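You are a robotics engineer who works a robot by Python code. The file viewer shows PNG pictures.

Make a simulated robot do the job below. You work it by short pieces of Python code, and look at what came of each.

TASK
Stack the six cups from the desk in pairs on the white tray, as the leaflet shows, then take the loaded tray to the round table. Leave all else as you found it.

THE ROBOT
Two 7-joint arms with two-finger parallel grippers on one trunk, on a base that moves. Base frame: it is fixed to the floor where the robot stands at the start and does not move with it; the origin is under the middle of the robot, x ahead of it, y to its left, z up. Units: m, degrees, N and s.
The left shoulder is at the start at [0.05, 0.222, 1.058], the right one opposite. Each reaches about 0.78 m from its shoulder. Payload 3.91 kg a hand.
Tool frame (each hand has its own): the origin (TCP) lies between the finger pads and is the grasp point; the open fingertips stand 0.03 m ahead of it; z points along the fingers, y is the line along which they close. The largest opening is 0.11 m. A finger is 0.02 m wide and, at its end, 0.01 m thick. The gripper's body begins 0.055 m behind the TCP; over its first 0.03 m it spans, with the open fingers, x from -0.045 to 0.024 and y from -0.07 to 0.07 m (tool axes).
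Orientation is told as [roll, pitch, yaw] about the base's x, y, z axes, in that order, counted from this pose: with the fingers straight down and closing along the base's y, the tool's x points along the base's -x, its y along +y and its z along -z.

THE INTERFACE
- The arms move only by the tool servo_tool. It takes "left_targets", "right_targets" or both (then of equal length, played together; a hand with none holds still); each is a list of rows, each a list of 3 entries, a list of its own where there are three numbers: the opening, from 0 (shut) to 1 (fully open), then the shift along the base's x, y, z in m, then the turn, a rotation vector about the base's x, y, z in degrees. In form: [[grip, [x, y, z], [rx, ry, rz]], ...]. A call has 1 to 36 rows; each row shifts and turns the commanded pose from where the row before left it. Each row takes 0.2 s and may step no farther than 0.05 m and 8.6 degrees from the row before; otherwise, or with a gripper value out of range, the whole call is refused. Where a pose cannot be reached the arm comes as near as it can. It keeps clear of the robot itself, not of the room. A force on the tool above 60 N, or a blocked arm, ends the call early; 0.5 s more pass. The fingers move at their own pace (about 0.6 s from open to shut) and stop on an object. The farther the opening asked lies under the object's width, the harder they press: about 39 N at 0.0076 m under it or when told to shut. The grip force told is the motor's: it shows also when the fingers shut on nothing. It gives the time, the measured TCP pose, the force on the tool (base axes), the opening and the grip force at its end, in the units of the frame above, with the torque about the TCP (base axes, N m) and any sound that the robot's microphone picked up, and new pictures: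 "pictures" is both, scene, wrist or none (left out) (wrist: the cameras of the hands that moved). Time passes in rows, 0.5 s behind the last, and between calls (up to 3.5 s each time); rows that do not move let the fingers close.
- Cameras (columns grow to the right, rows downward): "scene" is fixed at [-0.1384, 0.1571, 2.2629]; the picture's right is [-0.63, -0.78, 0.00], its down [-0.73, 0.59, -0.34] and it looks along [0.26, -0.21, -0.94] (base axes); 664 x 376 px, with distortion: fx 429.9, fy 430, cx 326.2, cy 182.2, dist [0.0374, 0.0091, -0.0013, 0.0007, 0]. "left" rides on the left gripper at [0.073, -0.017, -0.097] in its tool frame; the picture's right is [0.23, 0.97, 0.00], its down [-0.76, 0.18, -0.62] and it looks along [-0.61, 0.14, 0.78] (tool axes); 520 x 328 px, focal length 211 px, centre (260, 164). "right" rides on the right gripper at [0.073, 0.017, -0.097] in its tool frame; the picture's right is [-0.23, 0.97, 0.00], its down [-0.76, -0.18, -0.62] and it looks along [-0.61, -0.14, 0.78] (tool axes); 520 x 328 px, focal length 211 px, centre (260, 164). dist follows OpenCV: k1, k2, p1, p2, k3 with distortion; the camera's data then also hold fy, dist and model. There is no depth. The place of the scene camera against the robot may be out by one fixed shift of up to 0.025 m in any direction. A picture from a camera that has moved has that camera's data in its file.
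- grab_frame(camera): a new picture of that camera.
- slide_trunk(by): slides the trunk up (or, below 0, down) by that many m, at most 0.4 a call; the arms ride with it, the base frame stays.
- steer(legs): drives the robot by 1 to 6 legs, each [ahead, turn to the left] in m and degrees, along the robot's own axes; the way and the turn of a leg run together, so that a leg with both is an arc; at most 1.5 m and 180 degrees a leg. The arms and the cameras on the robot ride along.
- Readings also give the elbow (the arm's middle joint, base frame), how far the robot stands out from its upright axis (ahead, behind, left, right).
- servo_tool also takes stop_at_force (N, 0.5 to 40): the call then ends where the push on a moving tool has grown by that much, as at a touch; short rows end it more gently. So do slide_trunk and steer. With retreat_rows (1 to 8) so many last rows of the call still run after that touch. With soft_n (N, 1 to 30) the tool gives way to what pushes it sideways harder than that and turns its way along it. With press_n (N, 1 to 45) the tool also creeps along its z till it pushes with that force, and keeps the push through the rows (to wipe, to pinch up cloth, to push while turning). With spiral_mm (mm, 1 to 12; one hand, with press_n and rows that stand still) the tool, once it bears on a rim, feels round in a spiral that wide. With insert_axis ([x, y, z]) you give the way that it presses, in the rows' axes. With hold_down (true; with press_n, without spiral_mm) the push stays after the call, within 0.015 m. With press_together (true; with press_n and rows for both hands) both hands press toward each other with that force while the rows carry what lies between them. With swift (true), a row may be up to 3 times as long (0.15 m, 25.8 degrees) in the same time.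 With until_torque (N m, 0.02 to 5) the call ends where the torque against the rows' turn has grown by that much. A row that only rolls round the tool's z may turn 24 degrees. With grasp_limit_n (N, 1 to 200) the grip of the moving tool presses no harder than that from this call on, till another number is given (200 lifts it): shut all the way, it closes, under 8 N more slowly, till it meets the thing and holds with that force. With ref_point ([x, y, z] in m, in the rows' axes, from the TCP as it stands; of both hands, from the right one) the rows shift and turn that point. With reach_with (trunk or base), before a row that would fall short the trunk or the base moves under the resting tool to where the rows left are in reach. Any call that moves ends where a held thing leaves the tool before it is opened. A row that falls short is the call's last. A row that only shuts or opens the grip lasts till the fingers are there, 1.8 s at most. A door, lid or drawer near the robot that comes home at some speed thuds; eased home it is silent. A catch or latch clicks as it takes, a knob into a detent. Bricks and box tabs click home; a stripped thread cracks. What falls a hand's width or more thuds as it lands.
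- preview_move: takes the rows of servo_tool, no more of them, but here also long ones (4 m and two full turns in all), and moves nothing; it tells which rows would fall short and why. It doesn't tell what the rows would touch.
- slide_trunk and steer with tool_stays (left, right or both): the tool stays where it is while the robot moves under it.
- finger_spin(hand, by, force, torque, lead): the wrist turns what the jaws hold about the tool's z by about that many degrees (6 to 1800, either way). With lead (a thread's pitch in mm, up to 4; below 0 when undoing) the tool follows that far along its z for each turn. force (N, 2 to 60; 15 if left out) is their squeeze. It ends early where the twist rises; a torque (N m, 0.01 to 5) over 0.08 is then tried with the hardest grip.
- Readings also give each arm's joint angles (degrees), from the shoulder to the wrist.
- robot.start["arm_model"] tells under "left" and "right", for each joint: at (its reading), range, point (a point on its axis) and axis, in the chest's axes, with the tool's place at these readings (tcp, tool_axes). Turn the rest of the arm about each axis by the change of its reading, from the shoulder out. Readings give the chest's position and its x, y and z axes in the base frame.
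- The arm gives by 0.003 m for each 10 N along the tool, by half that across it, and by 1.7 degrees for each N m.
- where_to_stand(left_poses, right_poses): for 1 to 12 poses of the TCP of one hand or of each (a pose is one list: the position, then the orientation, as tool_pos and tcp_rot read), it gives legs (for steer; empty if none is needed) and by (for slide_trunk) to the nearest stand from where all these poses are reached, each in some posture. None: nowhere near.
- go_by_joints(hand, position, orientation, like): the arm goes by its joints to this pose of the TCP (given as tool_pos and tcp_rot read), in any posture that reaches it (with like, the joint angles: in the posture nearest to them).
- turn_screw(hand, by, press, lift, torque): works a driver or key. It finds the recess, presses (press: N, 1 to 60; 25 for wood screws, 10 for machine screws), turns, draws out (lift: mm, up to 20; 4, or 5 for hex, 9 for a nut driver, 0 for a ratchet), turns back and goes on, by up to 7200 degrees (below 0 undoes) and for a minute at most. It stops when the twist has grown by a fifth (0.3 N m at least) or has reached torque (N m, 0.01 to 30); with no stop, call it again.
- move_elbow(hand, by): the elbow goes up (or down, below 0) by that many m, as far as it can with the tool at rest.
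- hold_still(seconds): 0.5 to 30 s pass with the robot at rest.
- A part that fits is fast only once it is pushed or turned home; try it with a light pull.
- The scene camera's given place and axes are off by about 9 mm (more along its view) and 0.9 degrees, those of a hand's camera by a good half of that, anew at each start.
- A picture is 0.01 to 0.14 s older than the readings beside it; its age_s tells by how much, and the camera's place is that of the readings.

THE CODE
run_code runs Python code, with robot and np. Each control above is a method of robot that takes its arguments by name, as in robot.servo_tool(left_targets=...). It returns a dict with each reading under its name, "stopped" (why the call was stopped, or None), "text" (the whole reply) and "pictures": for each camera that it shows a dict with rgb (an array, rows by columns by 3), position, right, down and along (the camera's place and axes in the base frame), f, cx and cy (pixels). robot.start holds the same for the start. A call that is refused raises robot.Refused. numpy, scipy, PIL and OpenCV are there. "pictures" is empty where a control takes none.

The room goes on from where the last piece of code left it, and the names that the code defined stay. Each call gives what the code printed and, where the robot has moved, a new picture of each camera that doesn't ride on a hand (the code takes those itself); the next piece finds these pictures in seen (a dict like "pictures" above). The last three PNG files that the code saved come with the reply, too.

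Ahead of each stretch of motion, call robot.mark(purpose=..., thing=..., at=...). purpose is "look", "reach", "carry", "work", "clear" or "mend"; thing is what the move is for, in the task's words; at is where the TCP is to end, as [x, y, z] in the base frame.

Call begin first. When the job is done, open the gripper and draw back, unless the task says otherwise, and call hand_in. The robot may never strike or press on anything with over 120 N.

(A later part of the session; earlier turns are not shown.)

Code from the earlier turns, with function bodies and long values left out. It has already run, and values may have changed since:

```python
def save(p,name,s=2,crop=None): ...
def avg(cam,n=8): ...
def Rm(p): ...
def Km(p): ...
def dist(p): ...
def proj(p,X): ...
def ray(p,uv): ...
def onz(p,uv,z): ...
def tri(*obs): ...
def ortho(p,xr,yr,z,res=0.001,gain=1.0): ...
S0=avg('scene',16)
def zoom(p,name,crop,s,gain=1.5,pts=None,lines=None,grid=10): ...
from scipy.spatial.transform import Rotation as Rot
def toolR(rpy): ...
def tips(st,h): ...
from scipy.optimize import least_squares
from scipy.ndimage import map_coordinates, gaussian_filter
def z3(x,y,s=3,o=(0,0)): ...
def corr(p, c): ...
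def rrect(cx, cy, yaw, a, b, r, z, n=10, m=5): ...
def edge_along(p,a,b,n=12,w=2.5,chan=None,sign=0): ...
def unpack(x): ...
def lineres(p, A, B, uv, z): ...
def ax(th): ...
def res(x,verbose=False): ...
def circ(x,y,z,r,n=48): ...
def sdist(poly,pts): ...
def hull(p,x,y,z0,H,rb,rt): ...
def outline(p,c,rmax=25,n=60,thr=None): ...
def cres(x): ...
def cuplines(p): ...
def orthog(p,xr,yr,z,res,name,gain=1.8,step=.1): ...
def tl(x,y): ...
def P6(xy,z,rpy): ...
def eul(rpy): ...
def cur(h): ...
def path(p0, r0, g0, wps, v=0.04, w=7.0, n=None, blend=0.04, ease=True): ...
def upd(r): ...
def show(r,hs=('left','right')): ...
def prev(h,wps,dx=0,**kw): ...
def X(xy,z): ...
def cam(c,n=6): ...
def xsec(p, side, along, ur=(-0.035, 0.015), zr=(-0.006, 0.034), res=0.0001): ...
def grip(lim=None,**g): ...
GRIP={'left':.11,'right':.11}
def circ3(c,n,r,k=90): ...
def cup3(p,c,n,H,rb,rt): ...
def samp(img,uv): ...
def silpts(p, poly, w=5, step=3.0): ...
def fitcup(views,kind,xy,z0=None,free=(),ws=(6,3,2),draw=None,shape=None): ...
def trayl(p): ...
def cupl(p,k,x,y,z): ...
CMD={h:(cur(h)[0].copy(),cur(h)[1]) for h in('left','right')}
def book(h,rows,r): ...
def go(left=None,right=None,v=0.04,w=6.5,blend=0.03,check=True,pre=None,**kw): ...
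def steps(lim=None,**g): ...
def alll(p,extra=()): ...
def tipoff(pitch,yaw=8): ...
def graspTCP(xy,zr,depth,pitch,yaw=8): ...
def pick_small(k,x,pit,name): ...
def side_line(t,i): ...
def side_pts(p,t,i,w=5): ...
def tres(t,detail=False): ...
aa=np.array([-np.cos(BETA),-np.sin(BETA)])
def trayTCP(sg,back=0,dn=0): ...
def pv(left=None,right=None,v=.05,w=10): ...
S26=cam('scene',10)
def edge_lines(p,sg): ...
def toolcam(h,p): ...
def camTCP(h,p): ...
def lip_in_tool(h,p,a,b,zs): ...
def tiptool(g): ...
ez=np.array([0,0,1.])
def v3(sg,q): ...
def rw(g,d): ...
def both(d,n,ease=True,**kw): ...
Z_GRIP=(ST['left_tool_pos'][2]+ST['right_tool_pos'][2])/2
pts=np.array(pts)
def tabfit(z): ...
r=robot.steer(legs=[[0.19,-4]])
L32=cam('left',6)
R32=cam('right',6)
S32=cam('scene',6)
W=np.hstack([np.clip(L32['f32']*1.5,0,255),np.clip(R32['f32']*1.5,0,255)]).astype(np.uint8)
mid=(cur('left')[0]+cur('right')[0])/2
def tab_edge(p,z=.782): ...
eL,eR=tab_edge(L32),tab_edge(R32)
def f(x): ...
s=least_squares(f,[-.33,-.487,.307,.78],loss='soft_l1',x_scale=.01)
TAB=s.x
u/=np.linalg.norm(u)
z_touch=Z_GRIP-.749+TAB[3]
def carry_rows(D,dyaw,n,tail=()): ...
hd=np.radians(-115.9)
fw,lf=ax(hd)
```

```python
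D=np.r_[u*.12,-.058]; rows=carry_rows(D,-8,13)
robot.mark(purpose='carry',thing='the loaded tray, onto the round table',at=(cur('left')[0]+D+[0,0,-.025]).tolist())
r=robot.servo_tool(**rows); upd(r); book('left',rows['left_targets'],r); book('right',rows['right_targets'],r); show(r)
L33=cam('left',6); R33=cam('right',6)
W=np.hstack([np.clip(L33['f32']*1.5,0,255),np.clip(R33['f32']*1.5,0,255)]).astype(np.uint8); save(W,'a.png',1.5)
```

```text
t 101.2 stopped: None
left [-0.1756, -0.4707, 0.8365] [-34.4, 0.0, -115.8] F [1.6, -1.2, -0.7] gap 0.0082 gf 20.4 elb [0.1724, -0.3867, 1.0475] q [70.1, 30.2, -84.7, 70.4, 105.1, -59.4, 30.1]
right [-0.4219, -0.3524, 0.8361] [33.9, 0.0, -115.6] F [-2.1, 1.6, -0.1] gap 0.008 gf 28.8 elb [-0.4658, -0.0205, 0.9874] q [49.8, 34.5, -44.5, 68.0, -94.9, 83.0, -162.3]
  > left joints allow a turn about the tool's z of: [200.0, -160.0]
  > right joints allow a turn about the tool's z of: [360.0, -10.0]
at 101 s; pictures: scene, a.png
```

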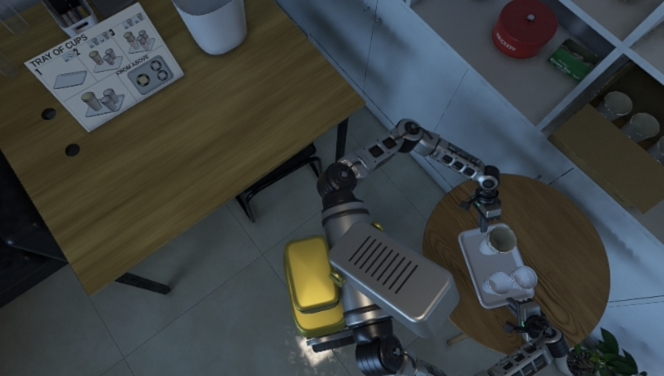

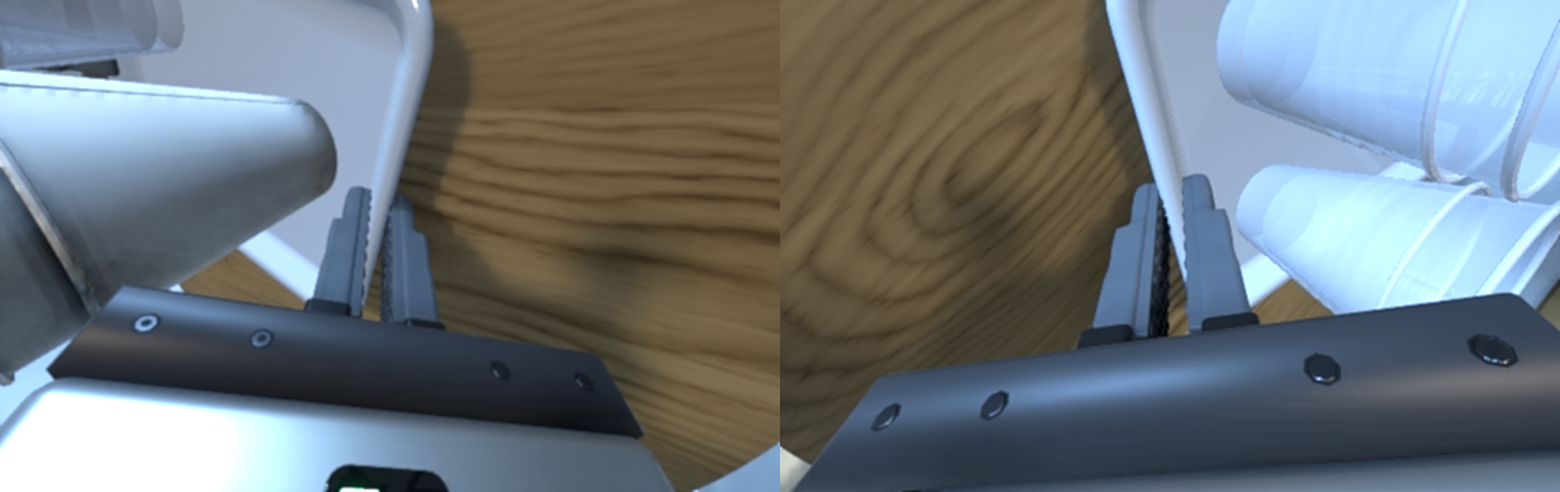

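```python
def sweep(A,B,box):
    uu,vv=np.meshgrid(np.arange(box[0],box[2]),np.arange(box[1],box[3])); uv=np.c_[uu.ravel(),vv.ravel()].astype(float)
    hp=lambda p:(lambda g:gaussian_filter(g,1)-gaussian_filter(g,5))(np.log(p['f32'].mean(2)+5))
    a=hp(A)[vv,uu].ravel(); hb=hp(B); best=[]
    for z in np.arange(.755,.80,.001):
        q=proj(B,onz(A,uv,z)); best.append((np.corrcoef(a,map_coordinates(hb,[q[:,1],q[:,0]],order=1))[0,1],z))
    return max(best)
print(sweep(L32,L33,(310,170,390,220)),sweep(R32,R33,(110,150,200,215)))
rows=[rw(0,[0,0,-d]) for d in [.003,.004,.004,.003]+[.002]*11]
print(robot.preview_move(left_targets=rows,right_targets=rows)['text'])
r=robot.servo_tool(left_targets=rows,right_targets=rows,stop_at_force=3.5); upd(r); book('left',rows,r); book('right',rows,r); print(r['text'])
L34=cam('left',6); R34=cam('right',6)
W=np.hstack([np.clip(L34['f32']*1.5,0,255),np.clip(R34['f32']*1.5,0,255)]).astype(np.uint8); save(W,'a.png',1.5)
```

```text
(np.float64(0.6058574162594572), np.float64(0.778)) (np.float64(0.8091129585345721), np.float64(0.775))
every row is in reach
time: 103.7
left_tool_pos: [-0.1743, -0.4705, 0.8146]
left_tcp_rot: [-34.2, 0.0, -115.7]
left_force: [0.4, 0.4, -0.2]
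left_moment: [0.09, 0.05, -0.02]
left_finger_gap: 0.0082
left_grasp_force: 21.2
left_joint angles: [67.8, 29.0, -84.6, 68.0, 104.4, -58.1, 28.1]
left_elbow: [0.1667, -0.3864, 1.0405]
right_tool_pos: [-0.4231, -0.3537, 0.8155]
right_tcp_rot: [34.2, 0.0, -115.6]
right_force: [-0.1, -0.1, -0.6]
right_moment: [0.0, -0.04, 0.1]
right_finger_gap: 0.0079
right_grasp_force: 28.8
right_joint angles: [48.7, 33.5, -45.0, 65.4, -95.1, 81.2, -164.7]
right_elbow: [-0.4609, -0.0217, 0.9813]
left joints allow a turn about the tool's z of: [200.0, -150.0]
right joints allow a turn about the tool's z of: [340.0, 0.0]
trunk travel left (down, up): [-0.38, 0.102]
robot x, y, heading: [-0.015, 0.0376, -115.8]
stands out: [0.577, 0.293, 0.415, 0.446]
chest position: [-0.015, 0.039, 1.1383]
chest axes: [[-0.4369, -0.8995, -0.0001], [0.8995, -0.4369, 0.0], [0.0, 0.0, 1.0]]
stopped in row 10 (left hand): the force on the tool changed by as much as was asked; the commanded pose now lies on the row's line, as far along as the tool got
at 104 s; pictures: scene, a.png
```

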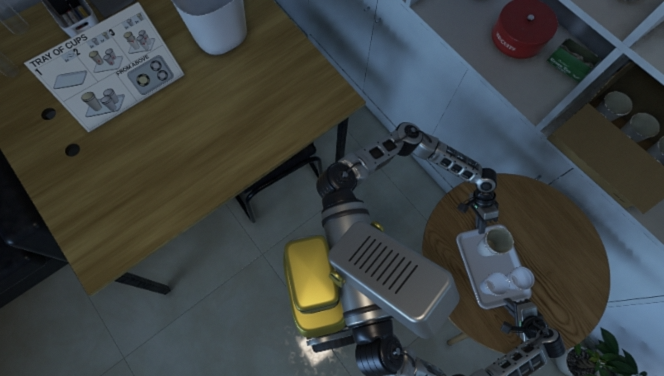

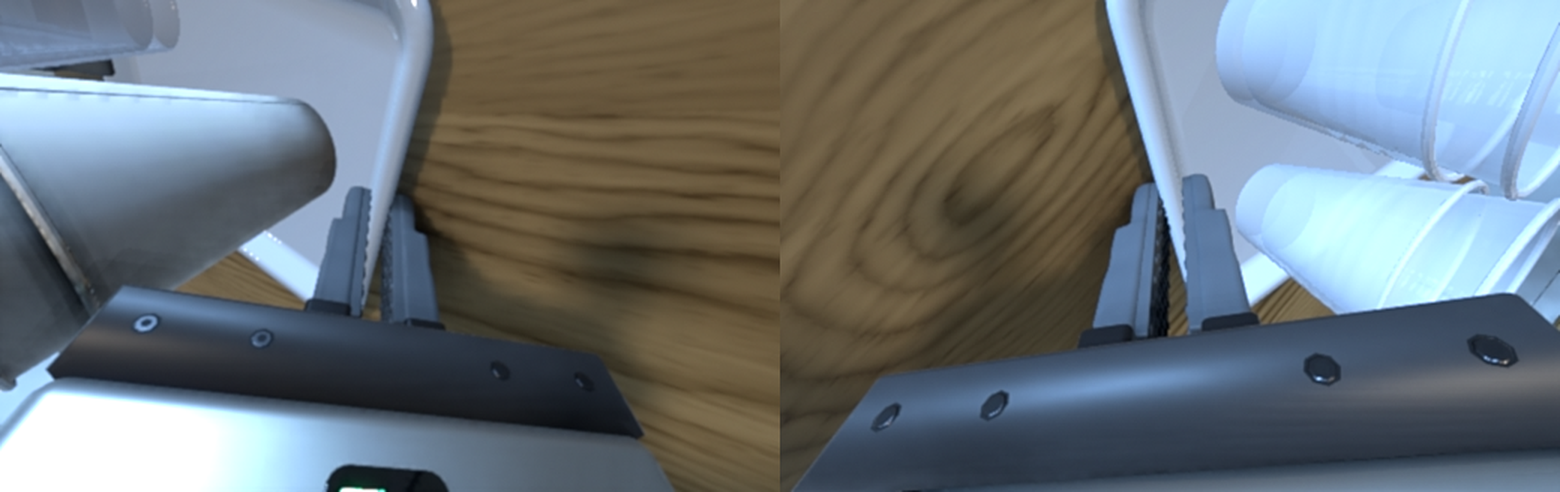

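```python
yw=-115.7; ex_,ey_=ax(np.radians(yw))
WP={}
for h,sg in(('left',1),('right',-1)):
    back=-(sg*aa[0]*ey_+aa[1]*ez); c=CMD[h][0]
    WP[h]=[(c+back*.012,None,.02),(c+back*.03,None,.024),(c+back*.10,(-sg*28,0,yw),.045),(c+back*.15+sg*.02*ey_-.12*ex_+.02*ez,(-sg*12,0,yw),.11)]
GRIP.update(left=.0125,right=.0125)
print(pv(WP['left'],WP['right'],v=.03))
robot.mark(purpose='clear',thing='the loaded tray on the round table',at=WP['left'][-1][0].tolist())
r=steps(left=[.0125],right=[.0125])
assert min(r['left_finger_gap'],r['right_finger_gap'])>.011
rows={}
for h,sg in(('left',1),('right',-1)):
    back=-(sg*aa[0]*ey_+aa[1]*ez); c=CMD[h][0]
    head=[rw(.016,back*.003),rw(.02,back*.006),rw(.022,back*.011)]
    rows[h+'_targets']=head+path(c+back*.02,CMD[h][1],.022,WP[h][2:],v=.03,n=10,blend=.03)
t=robot.preview_move(**rows)['text']; print(t); assert 'fall short' not in t
r=robot.servo_tool(**rows); upd(r); print(r['text'])
L35=cam('left',6); R35=cam('right',6); S35=cam('scene',10)
W=np.hstack([np.clip(L35['f32']*1.4,0,255),np.clip(R35['f32']*1.4,0,255)]).astype(np.uint8); save(W,'a.png',1.6)
zoom(S35,'b.png',(400,160,630,370),5,1.7,grid=20)
```

```text
every row is in reach
t 104.2 stopped: None
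left [-0.1747, -0.4702, 0.8135] [-34.2, 0.0, -115.7] F [0.2, -1.0, 0.5] gap 0.0123 gf 0.0 elb [0.1685, -0.3852, 1.0381] q [67.8, 29.2, -84.6, 68.3, 104.3, -58.0, 28.2]
right [-0.4232, -0.3537, 0.8155] [34.2, 0.0, -115.6] F [0.4, -0.2, 0.5] gap 0.0131 gf 0.0 elb [-0.4609, -0.0217, 0.9813] q [48.7, 33.5, -45.0, 65.3, -95.1, 81.2, -164.8]
  > left joints allow a turn about the tool's z of: [200.0, -150.0]
  > right joints allow a turn about the tool's z of: [340.0, 0.0]
every row is in reach
time: 107.3
left_tool_pos: [-0.0299, -0.407, 0.9603]
left_tcp_rot: [-12.2, 0.0, -115.6]
left_force: [0.1, -0.3, -0.2]
left_moment: [0.0, -0.03, -0.04]
left_finger_gap: 0.1099
left_grasp_force: 0.1
left_joint angles: [89.1, 54.9, -86.9, 112.7, 96.9, -82.1, 57.8]
left_elbow: [0.2903, -0.3725, 1.1356]
right_tool_pos: [-0.4633, -0.1992, 0.9605]
right_tcp_rot: [11.8, -0.2, -115.8]
right_force: [-0.5, -0.5, 0.2]
right_moment: [-0.02, -0.02, 0.01]
right_finger_gap: 0.1099
right_grasp_force: 0.1
right_joint angles: [53.2, 63.4, -41.6, 107.9, -91.5, 101.0, -141.8]
right_elbow: [-0.5262, 0.0947, 1.0607]
left joints allow a turn about the tool's z of: [230.0, -110.0]
right joints allow a turn about the tool's z of: [310.0, -30.0]
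trunk travel left (down, up): [-0.38, 0.102]
robot x, y, heading: [-0.015, 0.0376, -115.8]
stands out: [0.457, 0.293, 0.516, 0.555]
chest position: [-0.014, 0.0393, 1.1345]
chest axes: [[-0.4369, -0.8995, 0.0], [0.8995, -0.4369, 0.0], [0.0, 0.0, 1.0]]
at 107 s; pictures: scene, a.png, b.png
```

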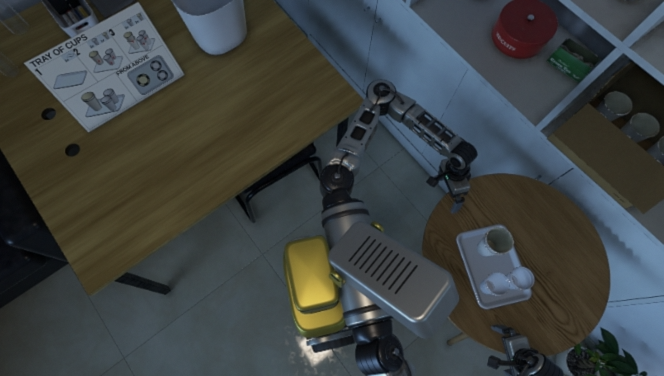

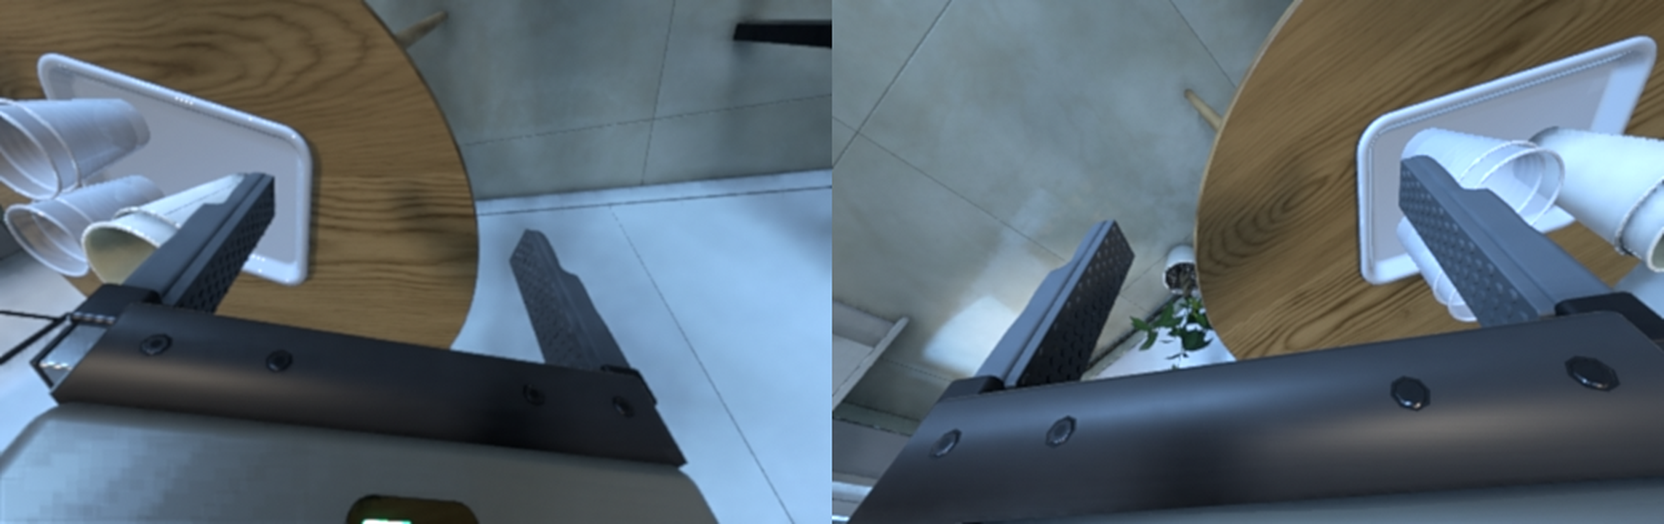

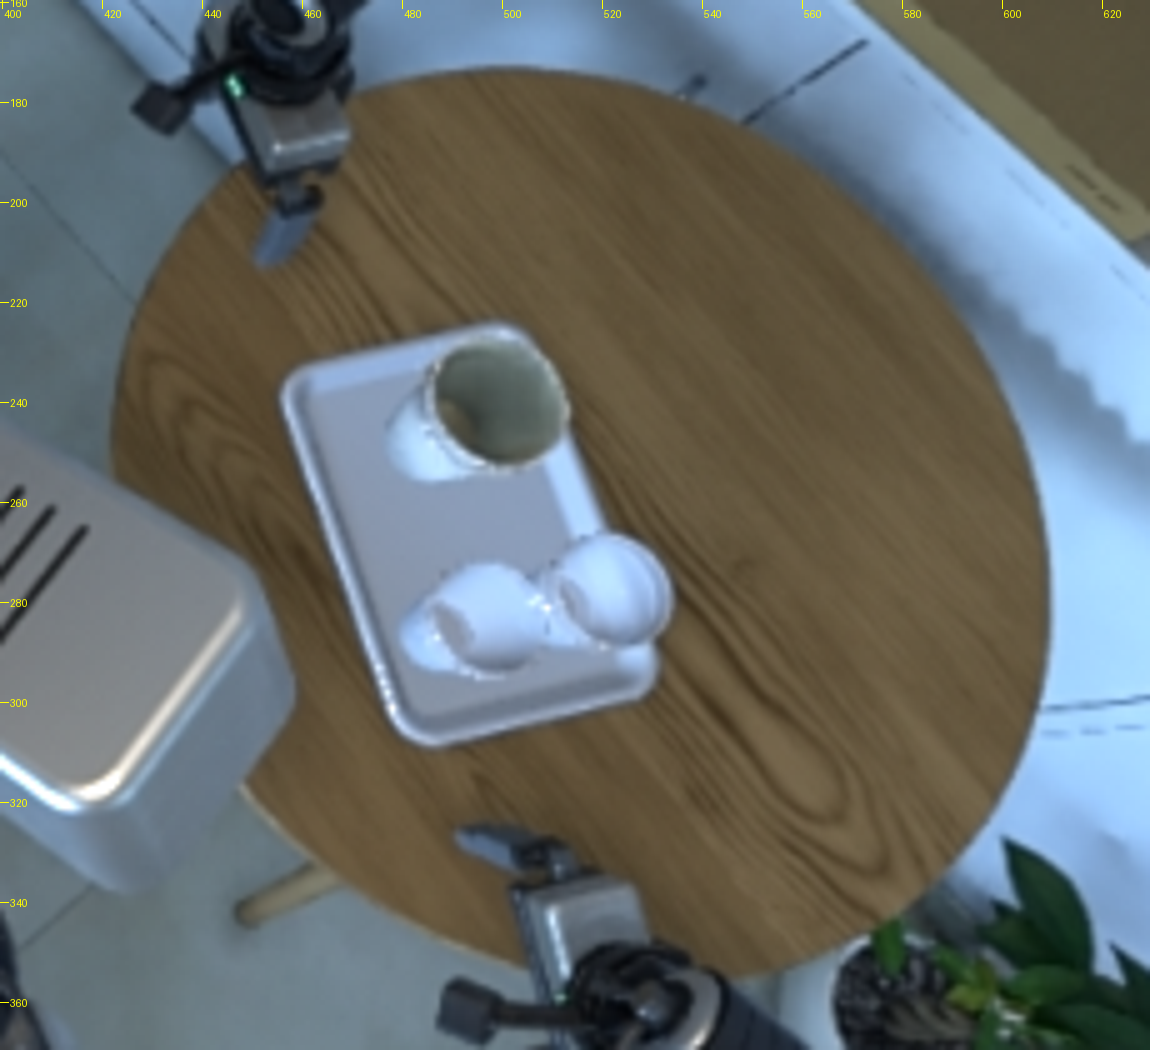

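```python
c=np.array([-.299,-.412]); yy=np.radians(-115.7); ex_,ey_=ax(yy)
def ov(p):
    l=[proj(p,rrect(c[0],c[1],yy,.128,.091,.025,.777+.0165))]
    for k,lx,ly,dz in(('b',0,.061,.021),('s',.038,-.062,.018),('s',-.038,-.062,.016)):
        q=c+lx*ex_[:2]+ly*ey_[:2]; l+=cupl(p,k,*q,.7815)+cupl(p,k,*q,.7815+dz)[1:]
    return l
zoom(L35,'a.png',(0,10,230,200),5,1.4,lines=ov(L35),grid=0)
zoom(S35,'b.png',(440,210,550,320),9,1.6,lines=ov(S35),grid=0)
a=S0['f32']; b=S35['f32']; b=b*np.median(a/np.maximum(b,1),axis=(0,1))
d=np.clip(np.abs(a-b).mean(2)*5,0,255).astype(np.uint8); save(np.dstack([d]*3),'c.png',2)
```

```text
at 107 s; pictures: a.png, b.png, c.png
```

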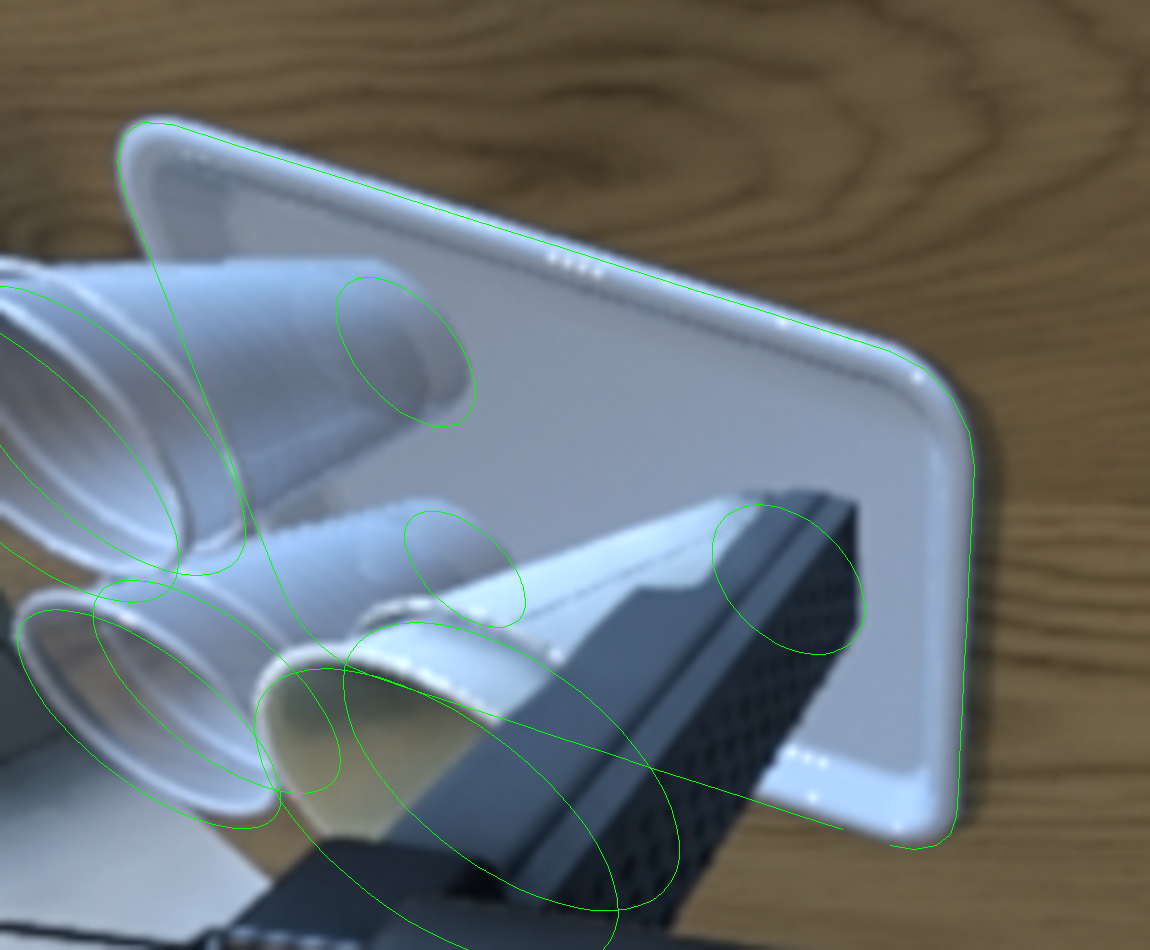

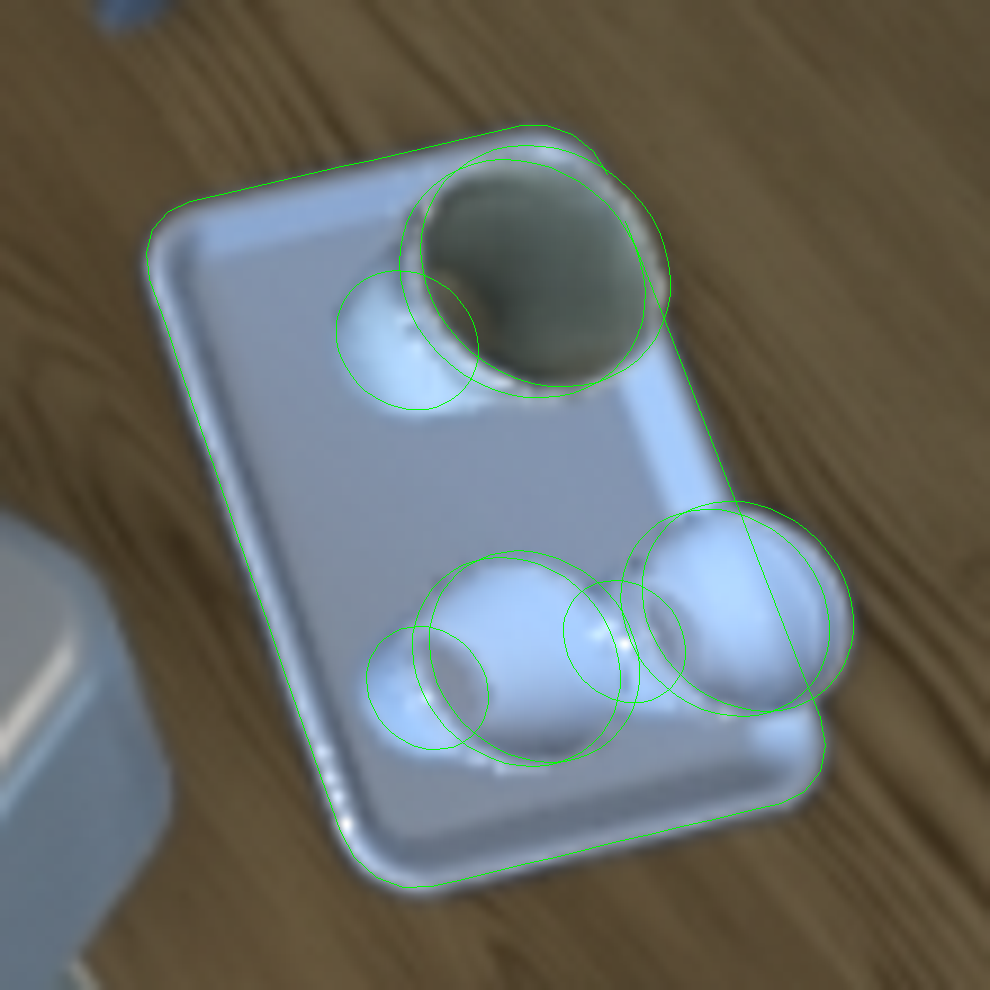

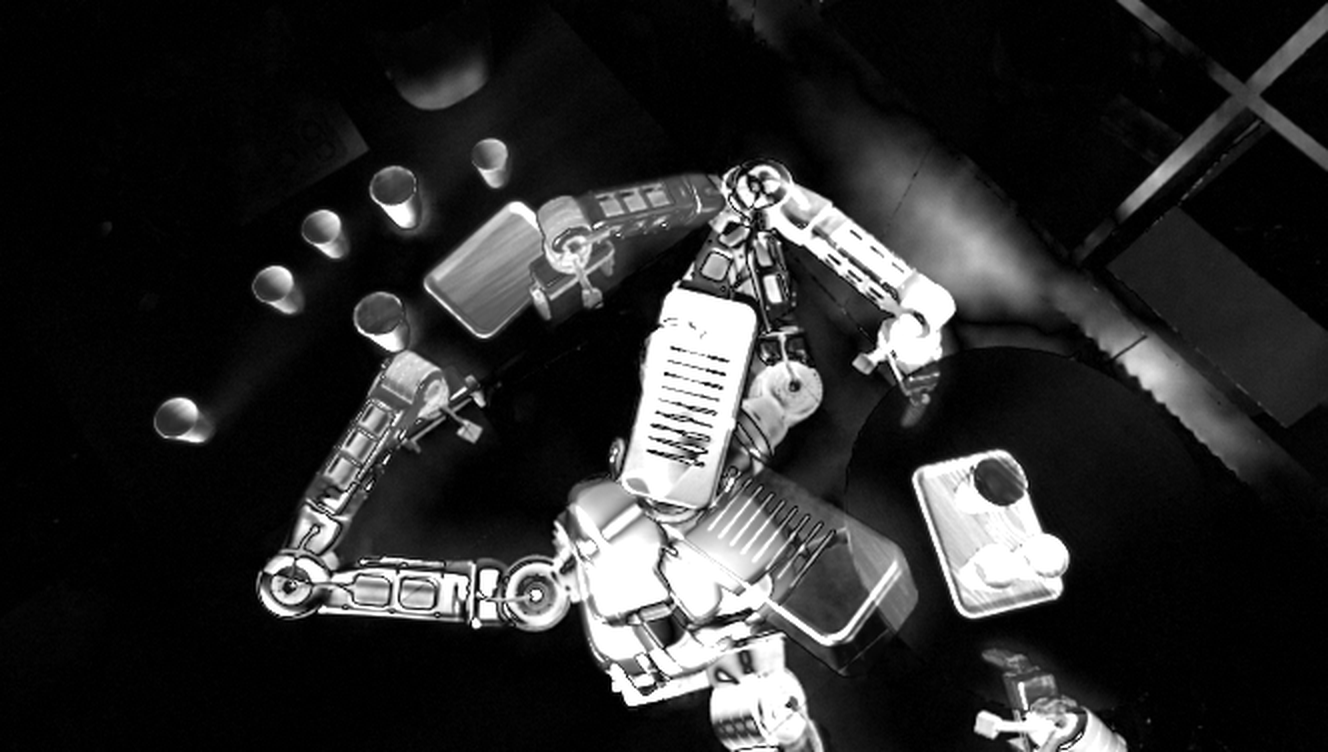

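Request:
hand_in()

```text
Handed in.
```

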